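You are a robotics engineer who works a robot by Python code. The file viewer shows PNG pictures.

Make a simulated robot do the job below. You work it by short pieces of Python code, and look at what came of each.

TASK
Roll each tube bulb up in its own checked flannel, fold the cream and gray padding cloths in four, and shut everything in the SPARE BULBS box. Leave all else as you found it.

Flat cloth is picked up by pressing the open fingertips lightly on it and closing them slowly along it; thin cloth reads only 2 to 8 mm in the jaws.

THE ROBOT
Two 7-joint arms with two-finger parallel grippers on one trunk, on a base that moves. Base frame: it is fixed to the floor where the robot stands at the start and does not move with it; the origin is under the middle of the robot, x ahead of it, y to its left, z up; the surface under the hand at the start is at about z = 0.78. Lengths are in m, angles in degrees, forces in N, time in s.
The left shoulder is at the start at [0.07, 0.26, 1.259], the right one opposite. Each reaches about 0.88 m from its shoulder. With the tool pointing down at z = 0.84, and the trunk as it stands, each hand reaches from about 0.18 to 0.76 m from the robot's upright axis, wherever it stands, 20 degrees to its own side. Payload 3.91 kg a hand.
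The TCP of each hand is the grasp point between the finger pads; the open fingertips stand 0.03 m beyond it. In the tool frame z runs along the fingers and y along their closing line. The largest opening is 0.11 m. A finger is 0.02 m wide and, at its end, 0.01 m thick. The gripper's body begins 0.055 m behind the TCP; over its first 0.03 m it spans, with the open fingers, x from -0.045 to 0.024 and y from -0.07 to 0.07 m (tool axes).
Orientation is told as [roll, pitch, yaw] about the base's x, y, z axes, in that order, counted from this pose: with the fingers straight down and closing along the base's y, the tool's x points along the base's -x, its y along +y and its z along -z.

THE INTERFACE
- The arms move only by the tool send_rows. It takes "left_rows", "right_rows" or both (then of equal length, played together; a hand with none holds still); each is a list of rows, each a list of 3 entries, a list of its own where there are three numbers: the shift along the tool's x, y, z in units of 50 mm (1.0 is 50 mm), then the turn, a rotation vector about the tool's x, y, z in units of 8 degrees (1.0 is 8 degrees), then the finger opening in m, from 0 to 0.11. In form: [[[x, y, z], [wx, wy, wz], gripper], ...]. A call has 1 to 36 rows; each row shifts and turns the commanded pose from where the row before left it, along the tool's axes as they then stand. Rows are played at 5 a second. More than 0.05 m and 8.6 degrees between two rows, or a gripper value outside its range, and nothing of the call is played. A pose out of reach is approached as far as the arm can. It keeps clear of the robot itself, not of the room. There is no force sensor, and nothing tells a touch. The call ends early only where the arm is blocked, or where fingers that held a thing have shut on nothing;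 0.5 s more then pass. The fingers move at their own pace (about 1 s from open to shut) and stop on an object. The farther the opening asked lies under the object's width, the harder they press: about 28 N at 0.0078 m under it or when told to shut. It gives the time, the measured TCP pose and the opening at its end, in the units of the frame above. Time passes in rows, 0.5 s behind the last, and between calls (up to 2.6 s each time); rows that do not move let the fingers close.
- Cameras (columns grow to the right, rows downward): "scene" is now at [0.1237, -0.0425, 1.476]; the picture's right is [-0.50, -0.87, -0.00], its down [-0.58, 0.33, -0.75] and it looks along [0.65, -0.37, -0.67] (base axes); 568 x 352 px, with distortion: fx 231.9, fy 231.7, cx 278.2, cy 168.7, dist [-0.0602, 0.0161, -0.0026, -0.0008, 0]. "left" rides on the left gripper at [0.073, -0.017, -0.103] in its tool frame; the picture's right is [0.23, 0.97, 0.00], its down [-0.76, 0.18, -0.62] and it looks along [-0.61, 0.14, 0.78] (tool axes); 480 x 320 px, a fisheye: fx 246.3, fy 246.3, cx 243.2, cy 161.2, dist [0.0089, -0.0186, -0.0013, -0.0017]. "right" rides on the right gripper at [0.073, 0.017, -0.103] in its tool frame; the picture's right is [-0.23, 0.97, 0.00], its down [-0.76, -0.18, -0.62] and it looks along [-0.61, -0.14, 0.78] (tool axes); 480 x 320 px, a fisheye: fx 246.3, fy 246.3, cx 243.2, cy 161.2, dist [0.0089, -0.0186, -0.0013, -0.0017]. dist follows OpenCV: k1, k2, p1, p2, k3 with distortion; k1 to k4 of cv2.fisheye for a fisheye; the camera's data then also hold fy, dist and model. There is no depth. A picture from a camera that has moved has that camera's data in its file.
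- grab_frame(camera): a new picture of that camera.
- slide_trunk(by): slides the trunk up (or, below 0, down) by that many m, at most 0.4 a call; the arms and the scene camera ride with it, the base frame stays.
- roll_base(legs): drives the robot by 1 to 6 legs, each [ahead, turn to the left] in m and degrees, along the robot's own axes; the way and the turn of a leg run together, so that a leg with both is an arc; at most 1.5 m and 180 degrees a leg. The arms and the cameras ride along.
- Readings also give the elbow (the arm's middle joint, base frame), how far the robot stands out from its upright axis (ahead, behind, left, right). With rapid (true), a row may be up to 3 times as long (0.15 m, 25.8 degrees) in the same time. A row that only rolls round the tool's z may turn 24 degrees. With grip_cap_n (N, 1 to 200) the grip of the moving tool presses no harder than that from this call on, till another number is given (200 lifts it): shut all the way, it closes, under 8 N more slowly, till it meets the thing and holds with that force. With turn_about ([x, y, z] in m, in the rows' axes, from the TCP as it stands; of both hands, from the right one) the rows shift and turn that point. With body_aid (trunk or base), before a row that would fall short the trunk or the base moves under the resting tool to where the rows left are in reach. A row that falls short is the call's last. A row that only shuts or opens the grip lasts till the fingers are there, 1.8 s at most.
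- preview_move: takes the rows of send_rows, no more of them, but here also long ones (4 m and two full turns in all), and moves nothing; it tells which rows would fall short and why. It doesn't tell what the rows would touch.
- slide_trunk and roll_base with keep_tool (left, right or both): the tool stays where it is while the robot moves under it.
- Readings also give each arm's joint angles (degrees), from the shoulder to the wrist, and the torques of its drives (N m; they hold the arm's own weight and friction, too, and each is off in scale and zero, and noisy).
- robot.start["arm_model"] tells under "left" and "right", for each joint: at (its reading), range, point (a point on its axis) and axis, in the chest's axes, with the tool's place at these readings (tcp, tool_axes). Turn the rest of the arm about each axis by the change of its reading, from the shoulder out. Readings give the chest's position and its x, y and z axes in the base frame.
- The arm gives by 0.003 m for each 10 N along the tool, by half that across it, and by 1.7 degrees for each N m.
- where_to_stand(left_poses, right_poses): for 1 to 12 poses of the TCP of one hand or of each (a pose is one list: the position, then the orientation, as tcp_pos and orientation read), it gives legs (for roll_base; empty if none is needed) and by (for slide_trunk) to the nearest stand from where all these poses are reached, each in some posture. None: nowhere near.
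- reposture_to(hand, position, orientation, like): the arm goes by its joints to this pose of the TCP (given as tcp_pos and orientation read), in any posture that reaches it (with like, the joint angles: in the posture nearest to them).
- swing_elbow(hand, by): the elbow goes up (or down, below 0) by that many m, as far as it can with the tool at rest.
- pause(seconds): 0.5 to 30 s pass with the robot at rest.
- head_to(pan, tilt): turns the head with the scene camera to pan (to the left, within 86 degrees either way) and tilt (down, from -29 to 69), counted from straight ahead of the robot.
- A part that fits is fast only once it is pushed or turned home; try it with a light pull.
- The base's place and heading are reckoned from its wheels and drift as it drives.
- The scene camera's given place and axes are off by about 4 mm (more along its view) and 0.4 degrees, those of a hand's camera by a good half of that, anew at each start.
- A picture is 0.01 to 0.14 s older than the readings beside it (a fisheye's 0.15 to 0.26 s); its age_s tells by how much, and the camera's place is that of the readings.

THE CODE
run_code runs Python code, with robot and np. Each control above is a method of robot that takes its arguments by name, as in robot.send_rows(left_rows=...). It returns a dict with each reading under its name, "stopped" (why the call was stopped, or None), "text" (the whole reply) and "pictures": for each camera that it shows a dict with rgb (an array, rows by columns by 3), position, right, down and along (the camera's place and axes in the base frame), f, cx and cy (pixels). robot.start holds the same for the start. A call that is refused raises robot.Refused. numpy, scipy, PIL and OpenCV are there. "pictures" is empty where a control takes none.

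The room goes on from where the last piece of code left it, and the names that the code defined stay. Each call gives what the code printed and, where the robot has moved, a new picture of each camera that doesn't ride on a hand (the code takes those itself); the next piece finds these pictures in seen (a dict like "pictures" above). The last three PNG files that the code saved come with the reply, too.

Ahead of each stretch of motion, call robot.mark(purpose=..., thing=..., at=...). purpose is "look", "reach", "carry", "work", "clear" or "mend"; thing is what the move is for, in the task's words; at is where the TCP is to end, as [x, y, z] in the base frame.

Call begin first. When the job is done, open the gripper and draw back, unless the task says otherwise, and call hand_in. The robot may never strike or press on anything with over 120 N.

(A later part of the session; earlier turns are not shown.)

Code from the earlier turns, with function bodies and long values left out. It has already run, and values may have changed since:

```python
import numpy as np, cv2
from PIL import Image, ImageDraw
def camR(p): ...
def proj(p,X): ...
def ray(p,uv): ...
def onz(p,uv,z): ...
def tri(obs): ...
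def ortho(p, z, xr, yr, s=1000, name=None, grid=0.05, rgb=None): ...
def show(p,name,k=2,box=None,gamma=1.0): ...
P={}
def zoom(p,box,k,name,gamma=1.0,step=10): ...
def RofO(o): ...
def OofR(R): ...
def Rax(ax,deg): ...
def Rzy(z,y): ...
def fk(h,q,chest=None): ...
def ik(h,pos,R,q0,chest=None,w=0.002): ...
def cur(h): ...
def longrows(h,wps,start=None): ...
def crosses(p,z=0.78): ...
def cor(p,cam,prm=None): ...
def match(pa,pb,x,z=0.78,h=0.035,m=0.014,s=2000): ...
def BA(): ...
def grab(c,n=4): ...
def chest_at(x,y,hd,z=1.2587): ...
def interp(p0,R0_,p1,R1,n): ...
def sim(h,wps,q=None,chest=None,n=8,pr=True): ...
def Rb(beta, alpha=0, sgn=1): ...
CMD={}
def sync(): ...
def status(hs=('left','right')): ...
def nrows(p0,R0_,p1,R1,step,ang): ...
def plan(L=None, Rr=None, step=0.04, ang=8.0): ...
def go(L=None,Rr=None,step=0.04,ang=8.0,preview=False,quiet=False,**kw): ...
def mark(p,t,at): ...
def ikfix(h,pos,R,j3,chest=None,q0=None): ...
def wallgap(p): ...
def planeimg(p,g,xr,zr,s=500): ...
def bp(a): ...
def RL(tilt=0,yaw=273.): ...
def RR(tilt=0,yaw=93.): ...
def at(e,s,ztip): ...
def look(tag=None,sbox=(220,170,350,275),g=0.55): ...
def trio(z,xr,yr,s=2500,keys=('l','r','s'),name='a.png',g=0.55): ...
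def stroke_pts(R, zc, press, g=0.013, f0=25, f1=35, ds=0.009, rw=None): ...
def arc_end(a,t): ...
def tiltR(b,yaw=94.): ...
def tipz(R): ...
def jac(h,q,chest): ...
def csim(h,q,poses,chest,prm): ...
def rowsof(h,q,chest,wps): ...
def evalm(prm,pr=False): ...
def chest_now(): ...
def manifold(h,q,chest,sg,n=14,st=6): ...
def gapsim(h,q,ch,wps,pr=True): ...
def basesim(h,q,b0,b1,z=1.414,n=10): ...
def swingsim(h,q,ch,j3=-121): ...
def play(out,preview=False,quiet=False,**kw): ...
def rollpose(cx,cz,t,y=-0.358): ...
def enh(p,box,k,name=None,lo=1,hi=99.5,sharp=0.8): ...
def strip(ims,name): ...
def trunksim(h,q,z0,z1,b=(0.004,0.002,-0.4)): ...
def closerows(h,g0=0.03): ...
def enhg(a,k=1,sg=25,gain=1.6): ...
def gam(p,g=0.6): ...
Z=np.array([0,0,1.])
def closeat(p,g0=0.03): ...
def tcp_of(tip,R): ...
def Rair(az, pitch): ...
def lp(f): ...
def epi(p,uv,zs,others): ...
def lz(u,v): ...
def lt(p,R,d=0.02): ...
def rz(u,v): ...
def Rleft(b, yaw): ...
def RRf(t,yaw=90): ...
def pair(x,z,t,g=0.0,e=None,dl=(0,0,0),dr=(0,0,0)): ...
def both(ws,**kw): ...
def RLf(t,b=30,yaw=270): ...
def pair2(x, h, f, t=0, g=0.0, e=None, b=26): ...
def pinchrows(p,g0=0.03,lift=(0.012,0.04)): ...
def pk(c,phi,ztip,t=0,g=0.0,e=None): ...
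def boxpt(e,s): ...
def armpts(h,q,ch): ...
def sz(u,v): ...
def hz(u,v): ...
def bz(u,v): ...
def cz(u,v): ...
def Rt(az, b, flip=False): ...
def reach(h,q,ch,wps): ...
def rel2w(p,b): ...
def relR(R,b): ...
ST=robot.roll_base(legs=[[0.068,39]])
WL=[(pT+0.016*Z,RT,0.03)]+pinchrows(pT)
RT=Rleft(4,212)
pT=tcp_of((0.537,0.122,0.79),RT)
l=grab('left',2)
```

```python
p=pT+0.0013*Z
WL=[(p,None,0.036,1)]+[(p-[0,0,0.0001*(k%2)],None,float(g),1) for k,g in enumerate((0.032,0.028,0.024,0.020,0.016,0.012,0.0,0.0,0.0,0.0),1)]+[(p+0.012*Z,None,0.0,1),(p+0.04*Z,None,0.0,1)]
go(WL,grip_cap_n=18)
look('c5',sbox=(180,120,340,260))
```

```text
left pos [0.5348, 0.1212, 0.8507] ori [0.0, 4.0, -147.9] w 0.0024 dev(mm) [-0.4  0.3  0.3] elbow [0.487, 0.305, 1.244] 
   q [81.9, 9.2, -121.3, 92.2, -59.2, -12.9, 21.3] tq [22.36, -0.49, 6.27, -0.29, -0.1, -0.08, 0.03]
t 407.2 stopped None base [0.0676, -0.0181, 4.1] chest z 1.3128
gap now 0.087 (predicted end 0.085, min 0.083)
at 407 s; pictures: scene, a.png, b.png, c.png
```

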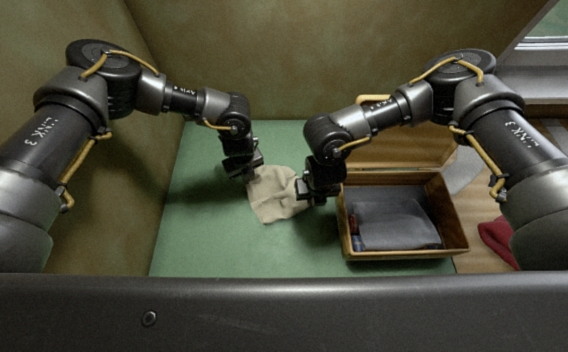

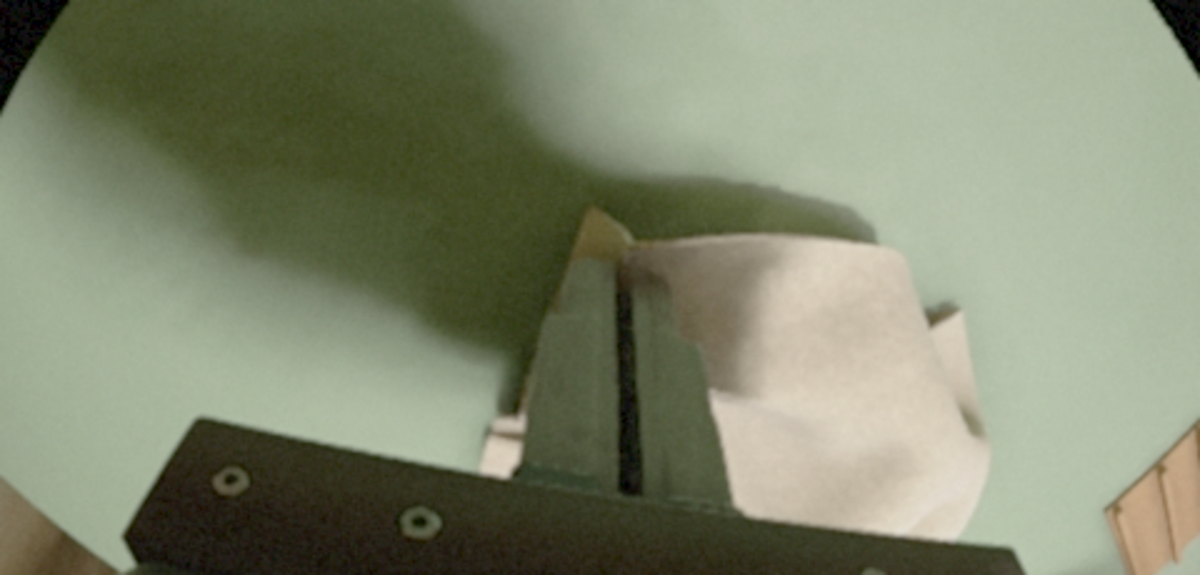

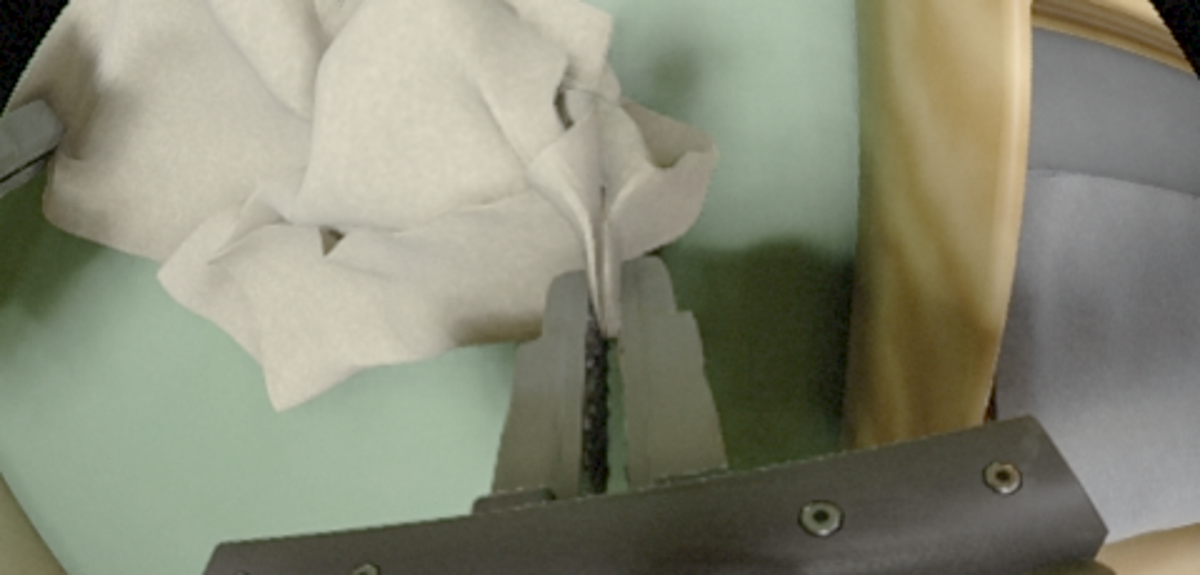

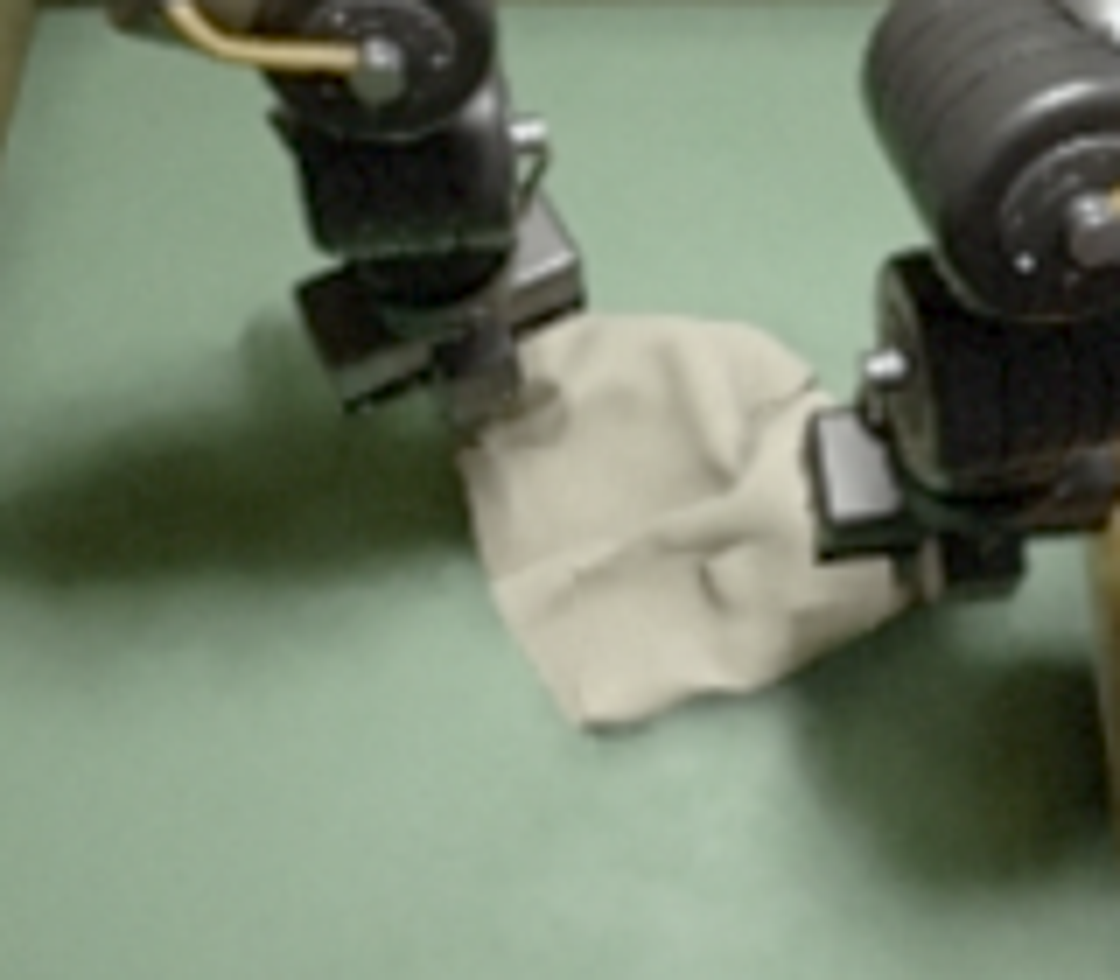

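```python
Ra,Rb=Rleft(16,238),Rleft(30,272)
WL=[(tcp_of((0.52,0.145,0.93),Ra),Ra,0.0),(tcp_of((0.47,0.20,1.14),Rb),Rb,0.0)]
WR=[((0.465,-0.08,0.96),RR(0,186),0.0),((0.48,-0.065,1.17),RR(0,180),0.0)]
gapsim('left',ST['left_joint angles'],chest_now(),[(w[0],w[1],0.03) for w in WL])
go(WL,WR,step=0.035,preview=True)
mark('work','spread the cream padding cloth',WL[-1][0])
go(WL,WR,step=0.035)
```

```text
-> [ 132.   -1. -126.  121.  -71.   30.  102.] elbow [0.414 0.233 1.551] gap min 0.088 end 0.153
11 rows: every row is in reach
left pos [0.4706, 0.1842, 1.1661] ori [0.1, 30.1, -88.2] w 0.0022 dev(mm) [ 0.1 -0.8  0.1] elbow [0.418, 0.237, 1.547] 
   q [130.7, -0.6, -124.1, 121.2, -72.8, 29.5, 102.4] tq [17.35, 2.4, 4.44, -2.69, -1.17, 0.23, 0.06]
right pos [0.4796, -0.0661, 1.1699] ori [-0.1, 0.0, -179.9] w 0.0055 dev(mm) [-0.4 -1.1 -0.1] elbow [0.485, -0.301, 1.495] 
   q [119.8, 12.2, -102.1, 121.2, -69.8, 21.9, 23.4] tq [24.87, 1.86, 5.83, -2.63, -0.1, 0.06, 0.04]
t 410.0 stopped None base [0.0676, -0.0181, 4.1] chest z 1.3136
gap now 0.150 (predicted end 0.152, min 0.089)
at 411 s; pictures: scene
```

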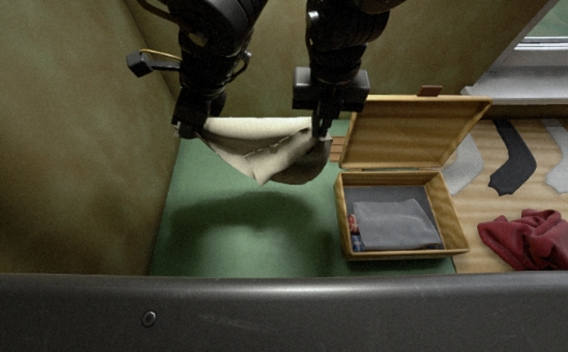

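```python
look('c6')
s=grab('scene',8); P['s']=s
zoom(s,(170,90,390,265),6,'c.png',0.6,step=0)
show(P['l'],'a.png',gamma=0.7,k=2.5); show(P['r'],'b.png',gamma=0.7,k=2.5)
```

```text
at 411 s; pictures: c.png, a.png, b.png
```

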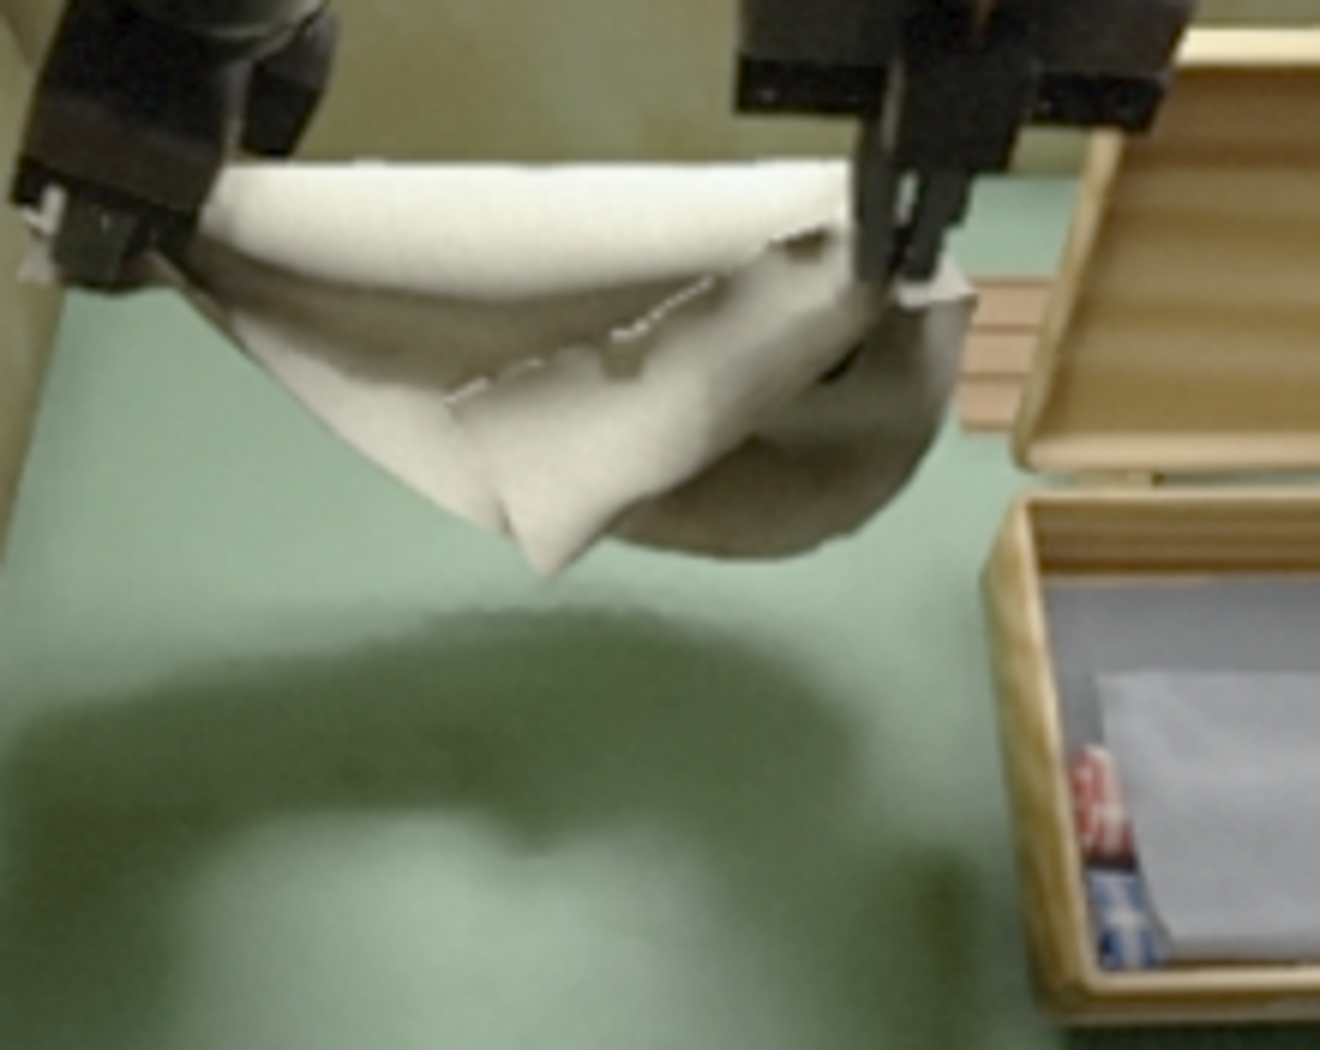

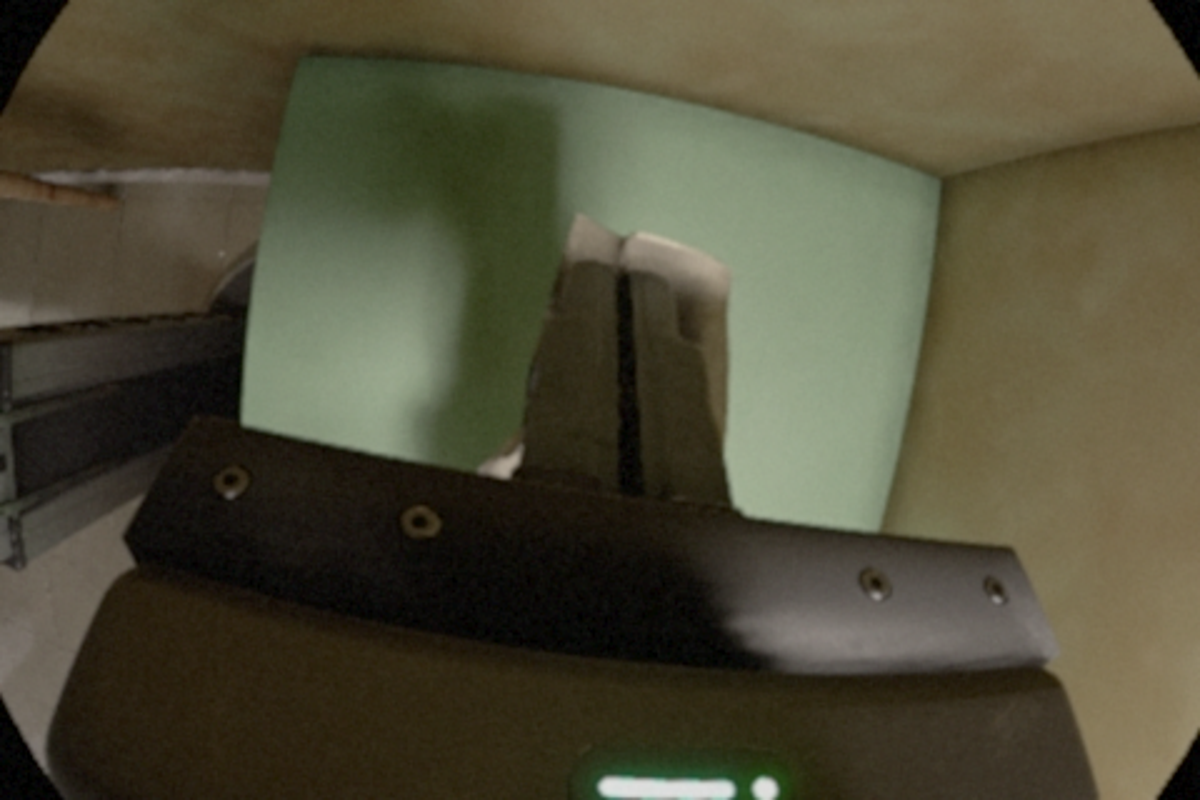

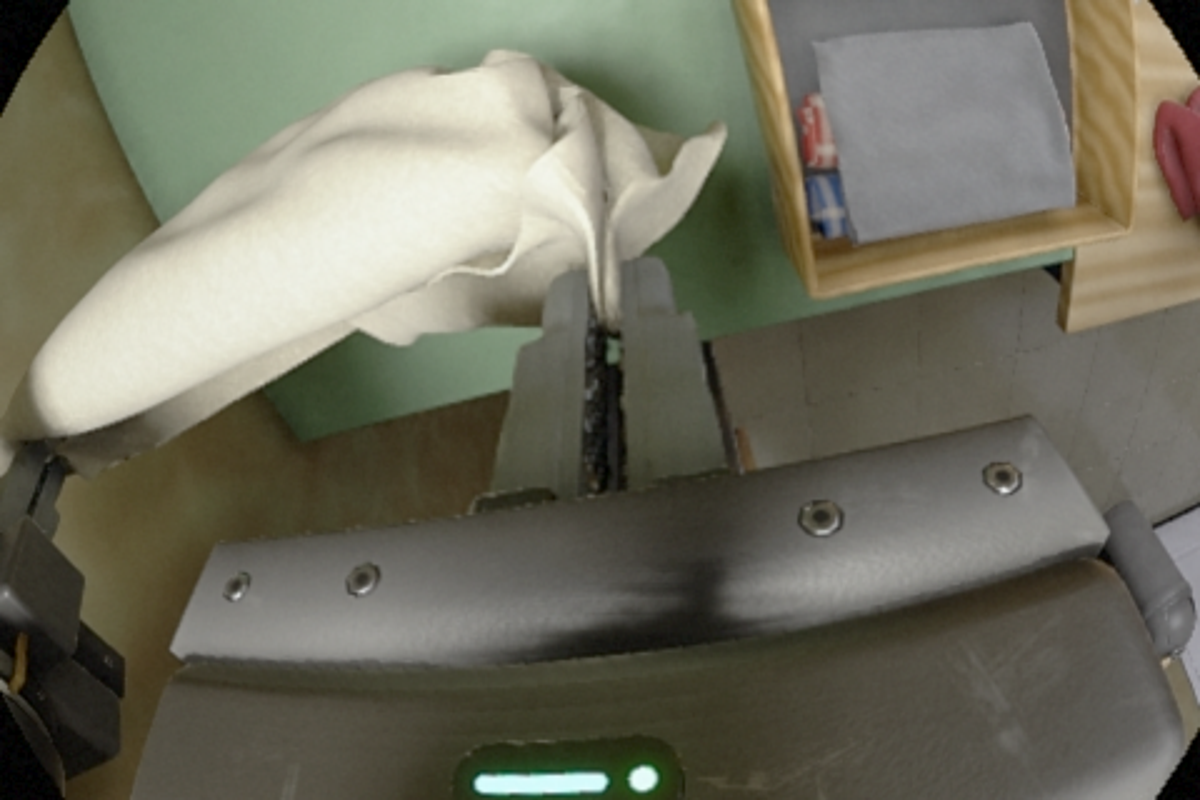

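```python
RH=Rleft(55,272); RS=tiltR(42,94)
pr0=CMD['right'][0]; pl0=CMD['left'][0]
WL=[(pl0+[0.003,-0.008,0.01],None,0.0,1),(pl0+[0.008,-0.02,0.03],Rleft(35,272),0.0,2),(tcp_of((0.51,0.15,1.25),Rleft(47,272)),Rleft(47,272),0.0),(tcp_of((0.53,0.13,1.325),RH),RH,0.0)]
WR=[(pr0+[0,0,-0.008],None,0.035,1),(pr0+[0,-0.004,-0.012],RR(0,168),0.035,2),((0.47,-0.09,1.10),tiltR(18,132),0.035),((0.47,-0.06,1.04),RS,0.035)]
ch=chest_now()
for i in (3,4):
    reach('left',ST['left_joint angles'],ch,[(w[0],w[1] if w[1] is not None else CMD['left'][1],0.03) for w in WL[:i]])
    reach('right',ST['right_joint angles'],ch,[(w[0],w[1] if w[1] is not None else CMD['right'][1],0.03) for w in WR[:i]])
go(WL,WR,ang=8.4,preview=True)
```

```text
[ 143.  -22. -136.   95.  -83.   51.   73.] err 0.007 elbow [0.354 0.098 1.573] wrist [ 0.521 -0.     1.407]
  [ 110.   27. -109.  131.  -53.    3.   66.] err 0.000 elbow [ 0.495 -0.395  1.426] wrist [ 0.474 -0.149  1.281]
  [ 150.  -22. -146.   79.  -83.   64.   46.] err 0.038 elbow [0.326 0.1   1.596] wrist [0.557 0.027 1.518]
  [  89.   39. -108.  128.  -33.   -7.   81.] err 0.000 elbow [ 0.481 -0.464  1.3  ] wrist [ 0.479 -0.187  1.181]
14 rows: left hand would fall short: row 6, 7, 8, 9, 10, 11, 12, 13, 14 (row 6: the arm would meet the robot's body; short by 0.009 m and 1.0 degrees; no clear posture reaches the last pose from here; it does with the tool turned by [-21.0, -13.0, -17.0] degrees about the base axes; with body_aid the robot looks for a place from which the rows are in reach)
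at 411 s; pictures: scene
```

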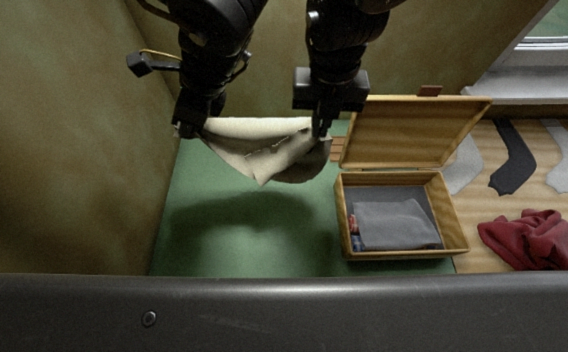

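```python
import inspect
status()
look('x0')
```

```text
left pos [0.4706, 0.1842, 1.1661] ori [0.1, 30.1, -88.2] w 0.0022 dev(mm) [ 0.1 -0.8  0.1] elbow [0.418, 0.237, 1.547] 
   q [130.7, -0.6, -124.1, 121.2, -72.8, 29.5, 102.4] tq [17.35, 2.4, 4.44, -2.69, -1.17, 0.23, 0.06]
right pos [0.4796, -0.0661, 1.1699] ori [-0.1, 0.0, -179.9] w 0.0055 dev(mm) [-0.4 -1.1 -0.1] elbow [0.485, -0.301, 1.495] 
   q [119.8, 12.2, -102.1, 121.2, -69.8, 21.9, 23.4] tq [24.87, 1.86, 5.83, -2.63, -0.1, 0.06, 0.04]
t 410.0 stopped None base [0.0676, -0.0181, 4.1] chest z 1.3136
at 411 s; pictures: a.png, b.png, c.png
```

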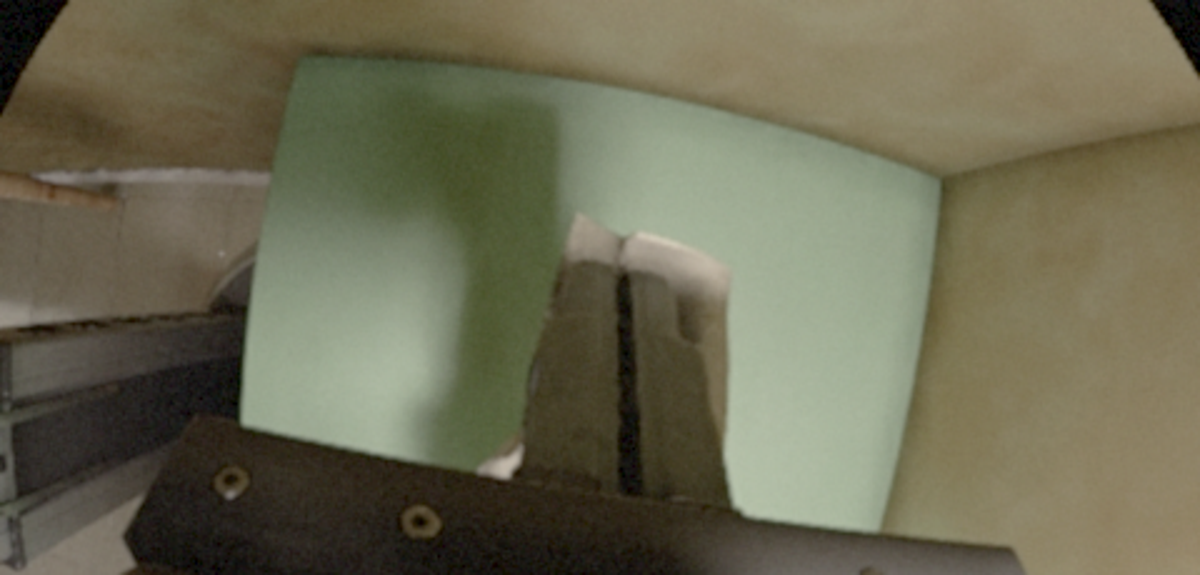

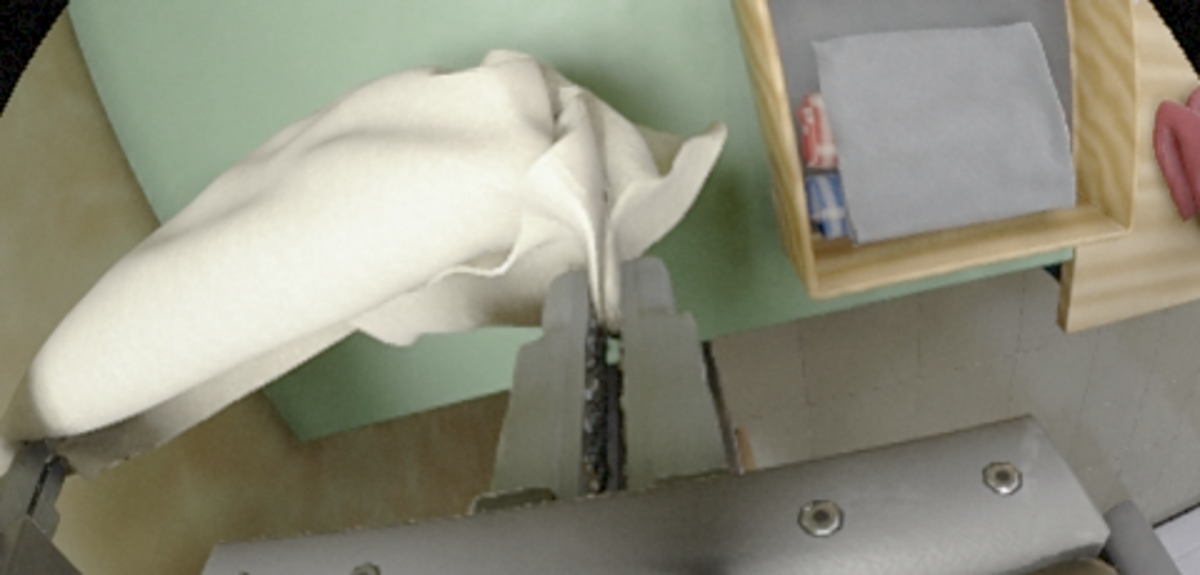

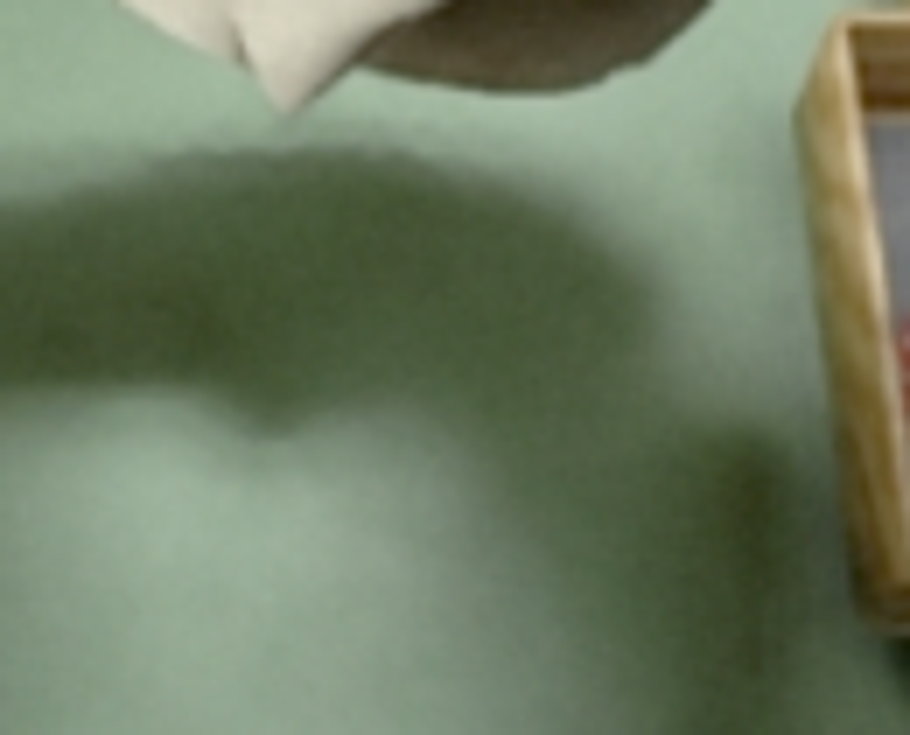

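```python
enh(P['s'],(130,20,430,260),4,'c.png')
Image.fromarray(P['s']['rgb']).resize((1136,704),Image.BICUBIC).save('a.png')
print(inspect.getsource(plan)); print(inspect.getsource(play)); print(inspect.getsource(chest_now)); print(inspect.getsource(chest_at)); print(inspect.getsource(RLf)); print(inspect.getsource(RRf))
print(P['s']['position'])
q=np.array(ST['left_joint angles']); ch=chest_now()
for tip,b in [((0.50,0.17,1.30),30),((0.50,0.20,1.30),30),((0.50,0.17,1.30),20),((0.52,0.15,1.30),20),((0.47,0.2,1.28),30)]:
    R=Rleft(b,272); print(tip,b); reach('left',q,ch,[(tcp_of(tip,R),R,0)])
print(robot.start['arm_model']['left'])
```

```text
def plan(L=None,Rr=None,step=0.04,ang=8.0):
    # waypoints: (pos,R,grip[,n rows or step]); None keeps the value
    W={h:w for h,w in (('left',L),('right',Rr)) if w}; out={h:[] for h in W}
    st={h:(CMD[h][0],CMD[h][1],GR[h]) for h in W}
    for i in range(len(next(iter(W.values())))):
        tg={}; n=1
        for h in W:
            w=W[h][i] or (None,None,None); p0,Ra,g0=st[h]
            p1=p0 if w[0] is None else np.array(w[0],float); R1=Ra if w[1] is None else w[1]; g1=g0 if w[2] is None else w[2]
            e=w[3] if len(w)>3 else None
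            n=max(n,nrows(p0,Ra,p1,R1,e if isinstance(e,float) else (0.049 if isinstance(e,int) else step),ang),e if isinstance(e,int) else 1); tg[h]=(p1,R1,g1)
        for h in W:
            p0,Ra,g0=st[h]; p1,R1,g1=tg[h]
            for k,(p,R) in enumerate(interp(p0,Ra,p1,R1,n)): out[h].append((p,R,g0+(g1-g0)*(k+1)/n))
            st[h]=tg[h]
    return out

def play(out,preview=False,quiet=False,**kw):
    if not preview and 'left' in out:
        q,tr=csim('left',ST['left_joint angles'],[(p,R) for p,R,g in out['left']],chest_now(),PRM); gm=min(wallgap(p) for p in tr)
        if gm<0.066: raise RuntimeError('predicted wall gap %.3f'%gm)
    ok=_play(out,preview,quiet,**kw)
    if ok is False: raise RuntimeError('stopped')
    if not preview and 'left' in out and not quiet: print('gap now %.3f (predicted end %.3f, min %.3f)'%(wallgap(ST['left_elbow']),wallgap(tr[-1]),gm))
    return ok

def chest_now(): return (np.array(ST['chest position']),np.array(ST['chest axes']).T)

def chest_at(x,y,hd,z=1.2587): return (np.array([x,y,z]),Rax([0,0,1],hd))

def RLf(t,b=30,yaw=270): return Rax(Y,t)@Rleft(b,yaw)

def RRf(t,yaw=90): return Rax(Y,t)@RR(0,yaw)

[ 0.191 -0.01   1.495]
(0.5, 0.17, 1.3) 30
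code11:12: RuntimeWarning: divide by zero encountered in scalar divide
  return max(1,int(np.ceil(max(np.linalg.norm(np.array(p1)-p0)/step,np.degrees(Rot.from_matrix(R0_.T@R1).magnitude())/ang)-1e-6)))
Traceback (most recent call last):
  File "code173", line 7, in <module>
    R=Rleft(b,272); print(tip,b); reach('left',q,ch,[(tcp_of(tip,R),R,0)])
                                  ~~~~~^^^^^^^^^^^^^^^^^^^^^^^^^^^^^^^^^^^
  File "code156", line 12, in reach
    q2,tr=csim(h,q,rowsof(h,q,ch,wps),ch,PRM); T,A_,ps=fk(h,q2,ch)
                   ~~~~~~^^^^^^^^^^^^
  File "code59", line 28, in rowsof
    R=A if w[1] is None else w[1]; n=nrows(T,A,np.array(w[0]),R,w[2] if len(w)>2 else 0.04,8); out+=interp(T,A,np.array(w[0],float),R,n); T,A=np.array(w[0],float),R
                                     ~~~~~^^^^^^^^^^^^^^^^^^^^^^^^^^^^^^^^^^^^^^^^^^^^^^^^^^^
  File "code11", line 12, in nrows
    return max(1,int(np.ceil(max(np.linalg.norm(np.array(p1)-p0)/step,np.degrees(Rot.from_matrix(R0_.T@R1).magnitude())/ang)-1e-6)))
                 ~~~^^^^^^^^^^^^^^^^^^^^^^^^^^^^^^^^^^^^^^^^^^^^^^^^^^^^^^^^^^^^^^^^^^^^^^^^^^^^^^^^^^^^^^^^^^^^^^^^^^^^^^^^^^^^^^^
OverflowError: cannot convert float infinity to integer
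at 411 s; pictures: c.png, a.png
```

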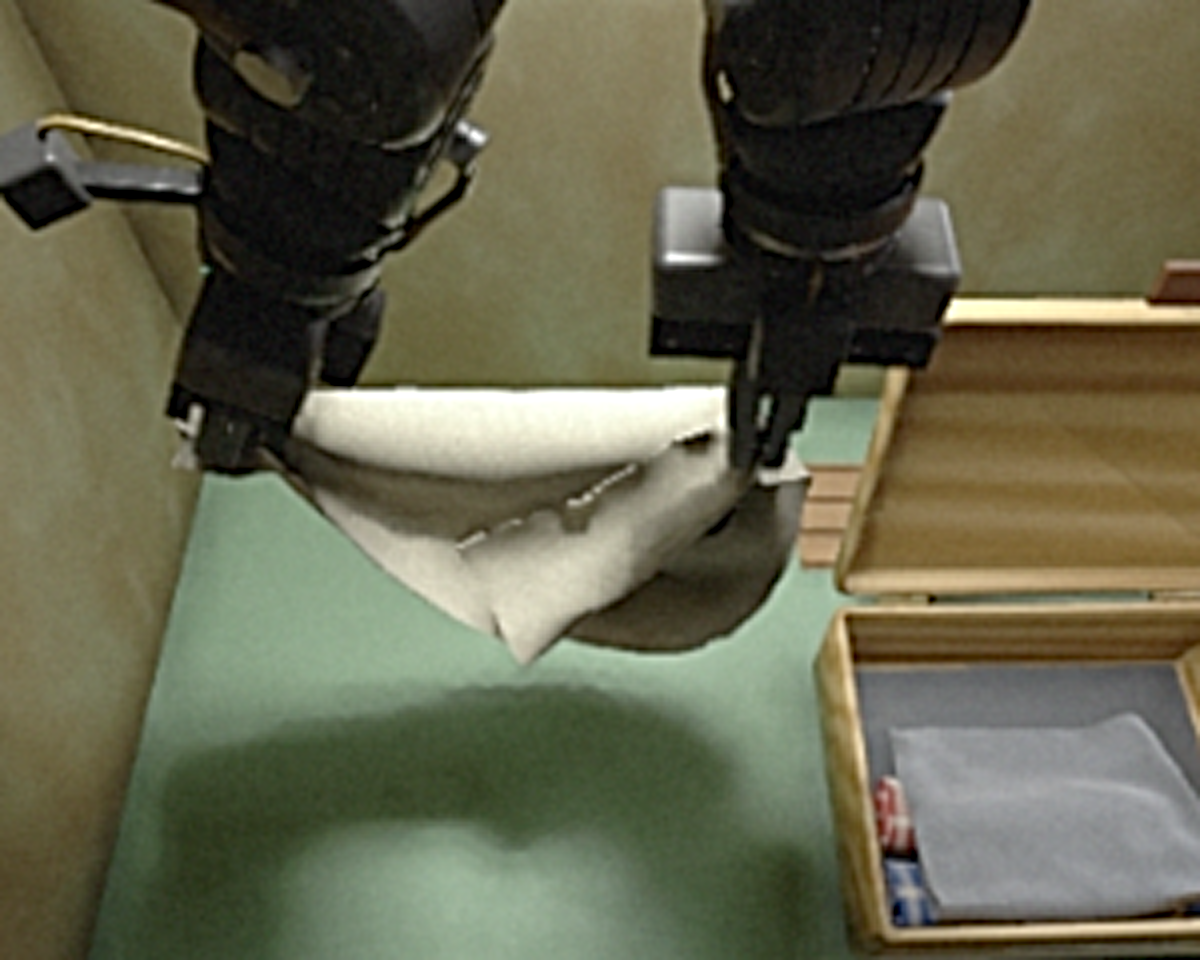

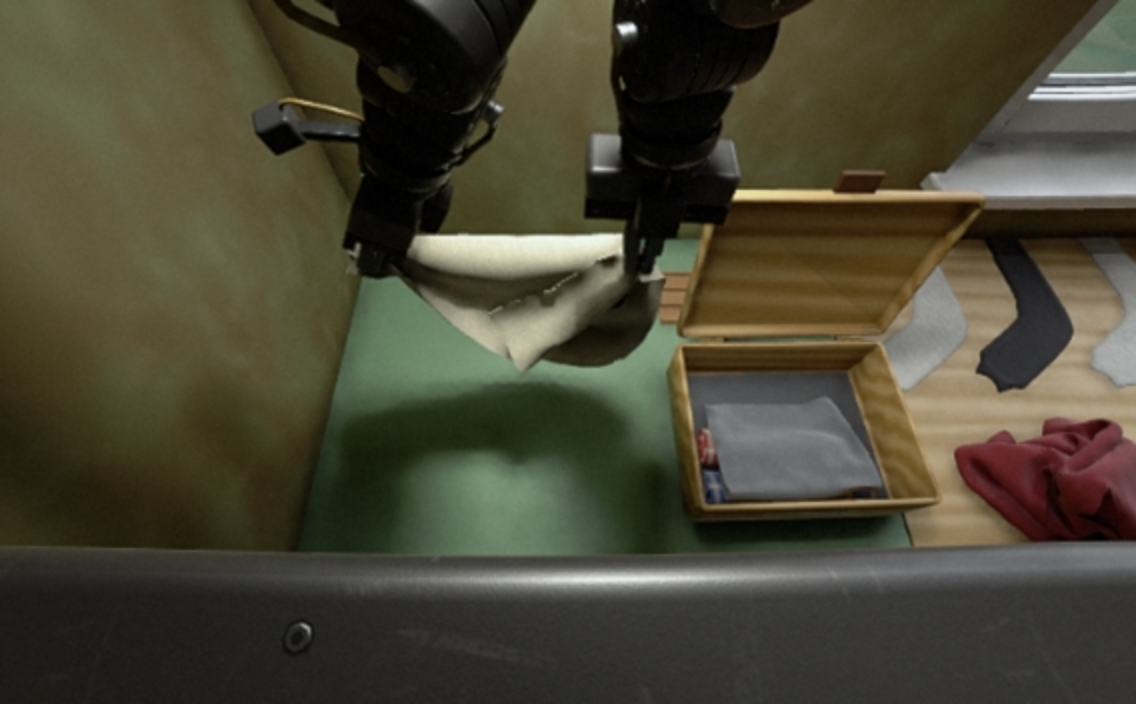

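```python
q=np.array(ST['left_joint angles']); ch=chest_now()
print([(j['range']) for j in robot.start['arm_model']['left']['joints']] if 'joints' in robot.start['arm_model']['left'] else robot.start['arm_model']['left'])
for dz in (0,0.1):
  ch2=(ch[0]+[0,0,dz],ch[1])
  for tip,b in [((0.50,0.17,1.30),30),((0.50,0.20,1.30),30),((0.50,0.17,1.30),20),((0.52,0.15,1.30),20),((0.47,0.2,1.28),30),((0.50,0.17,1.30),0)]:
    R=Rleft(b,272); print(dz,tip,b,end=''); reach('left',q,ch2,[(tcp_of(tip,R),R)])
```

```text
{'at': [149.85, -5.29, -119.76, 108.6, -34.41, 45.74, -148.66], 'range': [[-66.0, 170.0], [-23.0, 147.0], [-147.0, 147.0], [2.0, 144.0], [-84.0, 84.0], [-115.0, 115.0], [-172.0, 172.0]], 'point': [[0.0698, 0.1881, 0.0], [0.0698, 0.2604, 0.0], [0.1266, 0.25, 0.0978], [0.2711, 0.1988, 0.316], [0.3382, 0.0043, 0.2044], [0.3855, -0.0246, 0.1502], [0.3854, -0.0246, 0.0952]], 'axis': [[0.0, -1.0, 0.0002], [-0.8648, 0.0001, 0.5022], [-0.5, 0.0919, -0.8611], [0.7737, 0.4942, -0.3965], [-0.598, 0.3629, -0.7147], [0.5201, 0.8541, -0.0015], [0.0027, 0.0002, 1.0]], 'slides': [False, False, False, False, False, False, False], 'tcp': [0.385, -0.0247, -0.0398], 'tool_axes': [[-1.0, -0.0001, 0.0027], [-0.0001, 1.0, -0.0002], [-0.0027, -0.0002, -1.0]]}
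0 (0.5, 0.17, 1.3) 30  [ 152.   -8. -132.  102.  -74.   54.   75.] err 0.000 elbow [0.316 0.183 1.632] wrist [0.504 0.06  1.49 ]
0 (0.5, 0.2, 1.3) 30  [ 152.   -4. -133.  105.  -74.   51.   74.] err 0.000 elbow [0.316 0.209 1.636] wrist [0.504 0.09  1.49 ]
0 (0.5, 0.17, 1.3) 20  [ 152.    1. -128.  104.  -70.   52.   79.] err 0.000 elbow [0.317 0.24  1.638] wrist [0.503 0.095 1.507]
0 (0.52, 0.15, 1.3) 20  [ 150.   -3. -130.   98.  -70.   54.   77.] err 0.000 elbow [0.327 0.214 1.63 ] wrist [0.523 0.075 1.507]
0 (0.47, 0.2, 1.28) 30  [ 152.   -1. -128.  114.  -72.   49.   84.] err 0.000 elbow [0.316 0.226 1.638] wrist [0.474 0.09  1.47 ]
0 (0.5, 0.17, 1.3) 0  [ 149.   19. -122.  109.  -62.   49.   85.] err 0.000 elbow [0.318 0.356 1.619] wrist [0.5  0.17 1.52]
0.1 (0.5, 0.17, 1.3) 30  [ 140.   -6. -128.  110.  -71.   41.   91.] err 0.000 elbow [0.381 0.2   1.685] wrist [0.504 0.06  1.49 ]
0.1 (0.5, 0.2, 1.3) 30  [ 140.   -2. -129.  113.  -71.   38.   90.] err 0.000 elbow [0.381 0.225 1.688] wrist [0.504 0.09  1.49 ]
0.1 (0.5, 0.17, 1.3) 20  [ 140.    3. -125.  113.  -66.   38.   93.] err 0.000 elbow [0.38  0.257 1.69 ] wrist [0.503 0.095 1.507]
0.1 (0.52, 0.15, 1.3) 20  [ 138.   -1. -126.  107.  -67.   40.   90.] err 0.000 elbow [0.386 0.233 1.684] wrist [0.523 0.075 1.507]
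0.1 (0.47, 0.2, 1.28) 30  [ 138.   -1. -126.  120.  -70.   35.   99.] err 0.000 elbow [0.387 0.234 1.683] wrist [0.474 0.09  1.47 ]
0.1 (0.5, 0.17, 1.3) 0  [ 137.   20. -121.  118.  -58.   33.   94.] err 0.000 elbow [0.371 0.371 1.67 ] wrist [0.5  0.17 1.52]
at 411 s; pictures: none, as the robot has not moved
```

```python
sync()
Rh=Rleft(30,272); ph=tcp_of((0.50,0.175,1.305),Rh)
Rs=tiltR(42,94); ps_=np.array([0.47,-0.06,1.04])
pl,Rl0=cur('left'); pr,Rr0=cur('right')
L=[(pl,Rl0,0.0,2),(pl+[0.008,0,0.05],Rh,0.0,3),(ph,Rh,0.0)]
Rr_=[(pr,Rr0,0.04,2),(pr+[0,-0.012,0.03],RR(0,160),0.044,3),(ps_,Rs,0.044)]
go(L,Rr_,preview=True)
mark('work','spread the cream padding cloth',ph)
go(L,Rr_)
status()
look('h1')
enh(P['s'],(130,20,430,260),4,'c.png')
show(P['r'],'b.png',gamma=0.6,box=(0,0,480,320),k=2.5)
```

```text
15 rows: every row is in reach
left pos [0.4992, 0.161, 1.3316] ori [0.2, 30.1, -87.7] w 0.0022 dev(mm) [-1.3  1.   0.6] elbow [0.309, 0.185, 1.632] 
   q [153.3, -7.9, -132.7, 101.5, -75.0, 54.4, 73.5] tq [14.28, 6.09, 1.48, -5.08, -0.8, -0.28, 0.08]
right pos [0.4694, -0.0599, 1.0405] ori [0.2, -41.8, 93.8] w 0.0437 dev(mm) [-0.6  0.1  0.5] elbow [0.477, -0.467, 1.285] 
   q [86.7, 39.2, -102.7, 128.2, -37.7, -7.0, 81.3] tq [24.18, 0.94, 6.51, 1.02, 1.46, 0.23, 0.0]
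t 414.9 stopped None base [0.0676, -0.0181, 4.1] chest z 1.3097
gap now 0.193 (predicted end 0.196, min 0.153)
left pos [0.4992, 0.161, 1.3316] ori [0.2, 30.1, -87.7] w 0.0022 dev(mm) [-1.3  1.   0.6] elbow [0.309, 0.185, 1.632] 
   q [153.3, -7.9, -132.7, 101.5, -75.0, 54.4, 73.5] tq [14.28, 6.09, 1.48, -5.08, -0.8, -0.28, 0.08]
right pos [0.4694, -0.0599, 1.0405] ori [0.2, -41.8, 93.8] w 0.0437 dev(mm) [-0.6  0.1  0.5] elbow [0.477, -0.467, 1.285] 
   q [86.7, 39.2, -102.7, 128.2, -37.7, -7.0, 81.3] tq [24.18, 0.94, 6.51, 1.02, 1.46, 0.23, 0.0]
t 414.9 stopped None base [0.0676, -0.0181, 4.1] chest z 1.3097
at 420 s; pictures: scene, a.png, c.png, b.png
```

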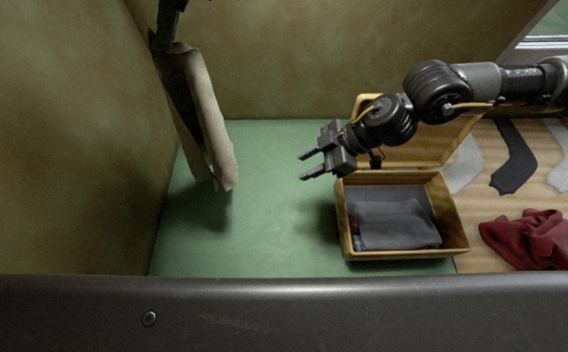

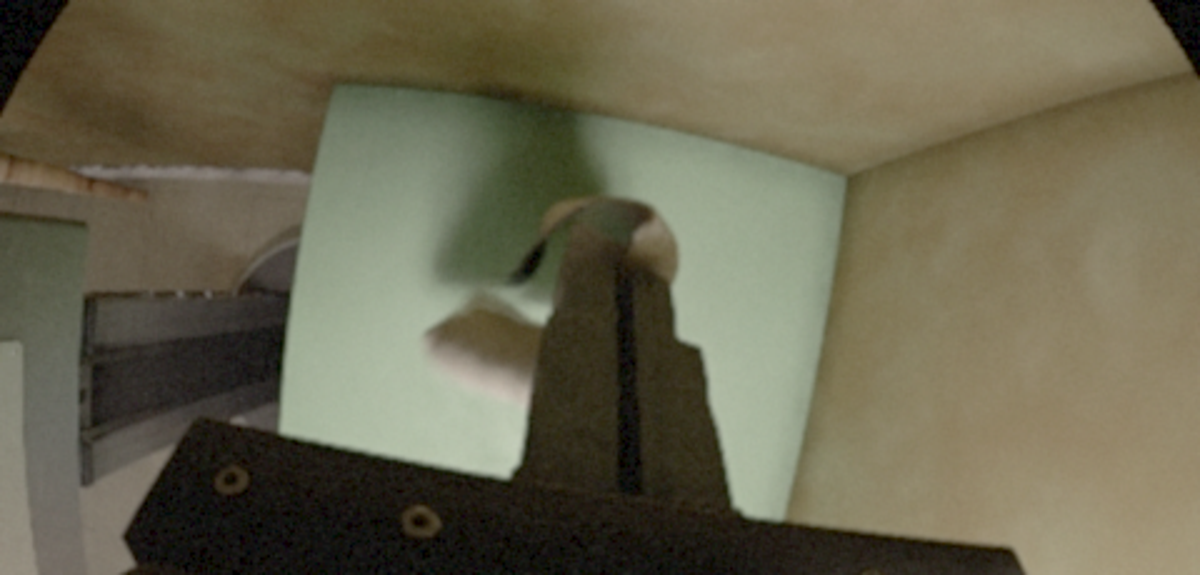

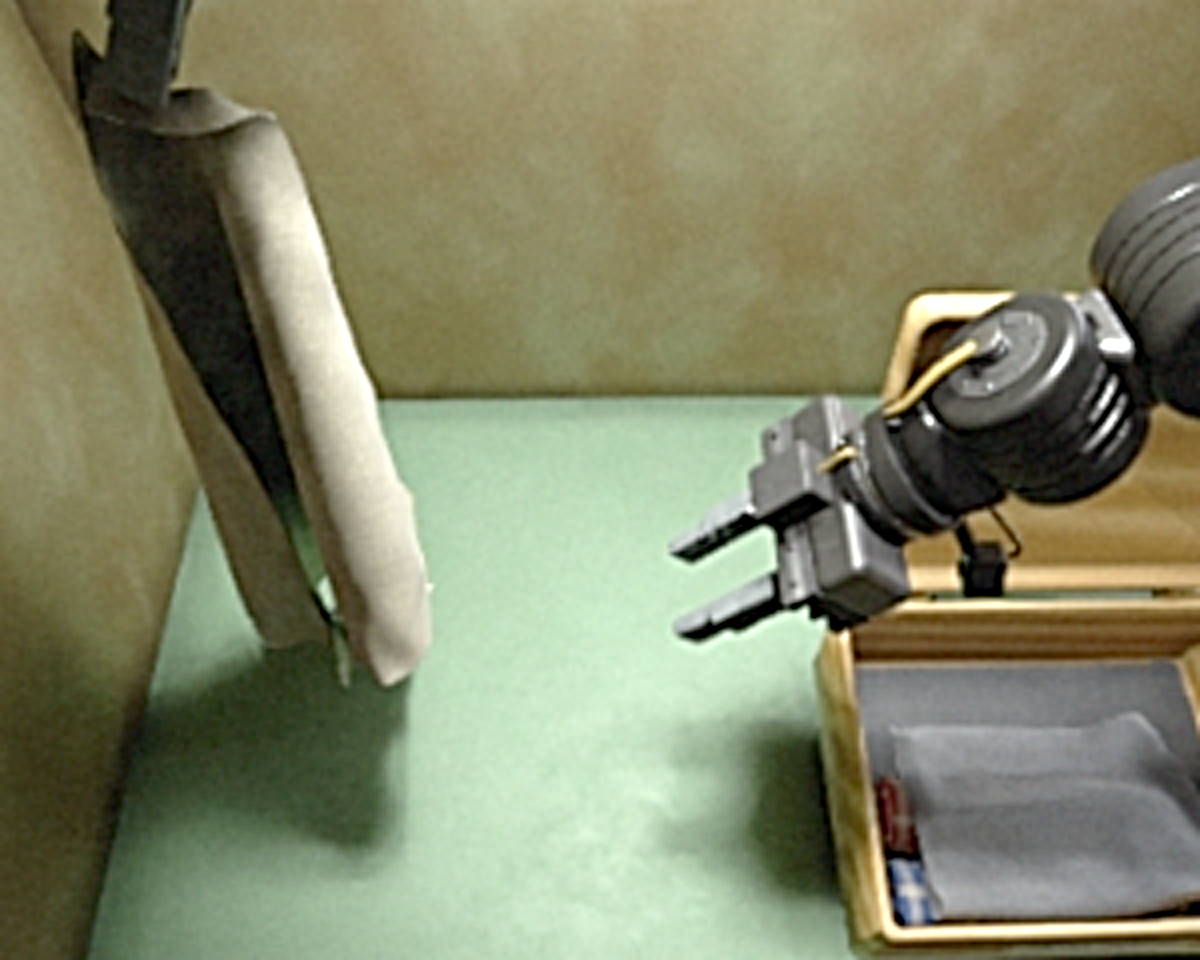

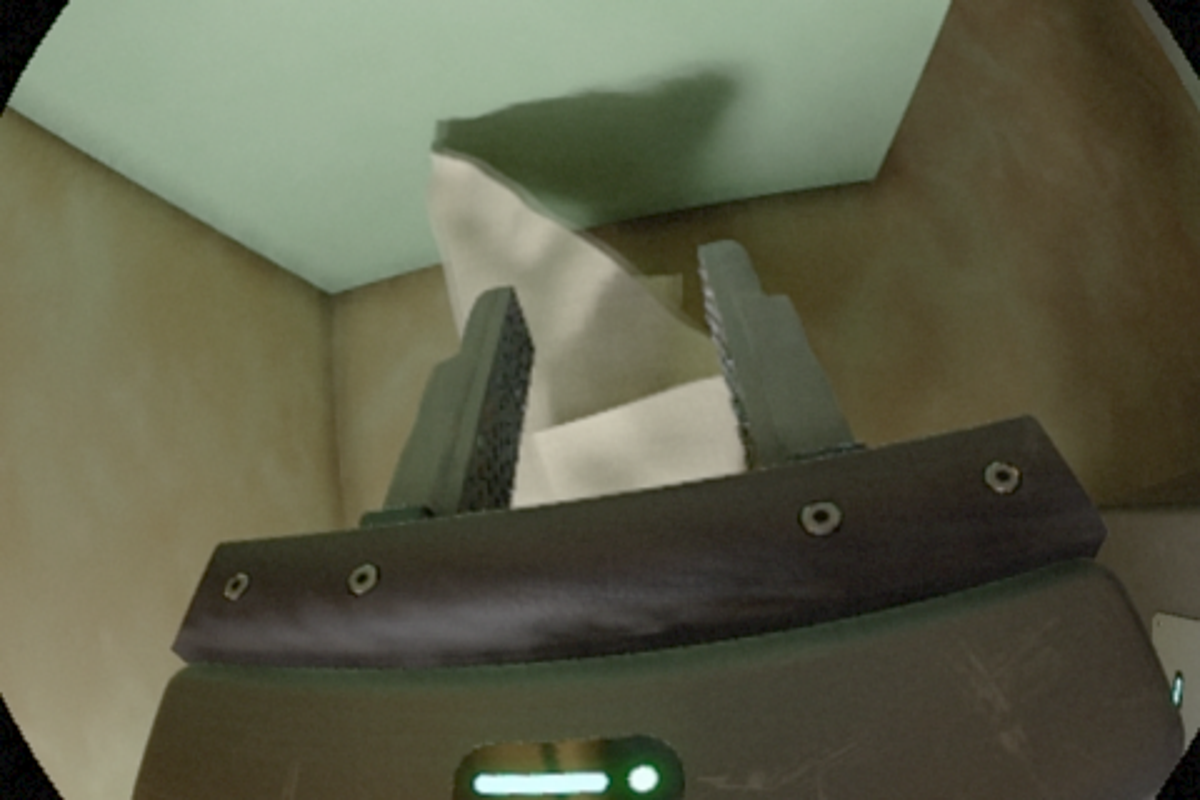

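```python
P['s']=grab('scene',8); P['r']=grab('right',8); P['l']=grab('left',8)
enh(P['s'],(160,110,260,210),10,'c.png')
enh(P['r'],(150,30,350,220),5,'b.png')
enh(P['l'],(150,60,300,180),7,'a.png')
print(P['r']['position'],P['l']['position'],P['s']['position'])
```

```text
[ 0.46  -0.184  1.07 ] [0.48  0.169 1.454] [ 0.192 -0.01   1.491]
at 420 s; pictures: c.png, b.png, a.png
```

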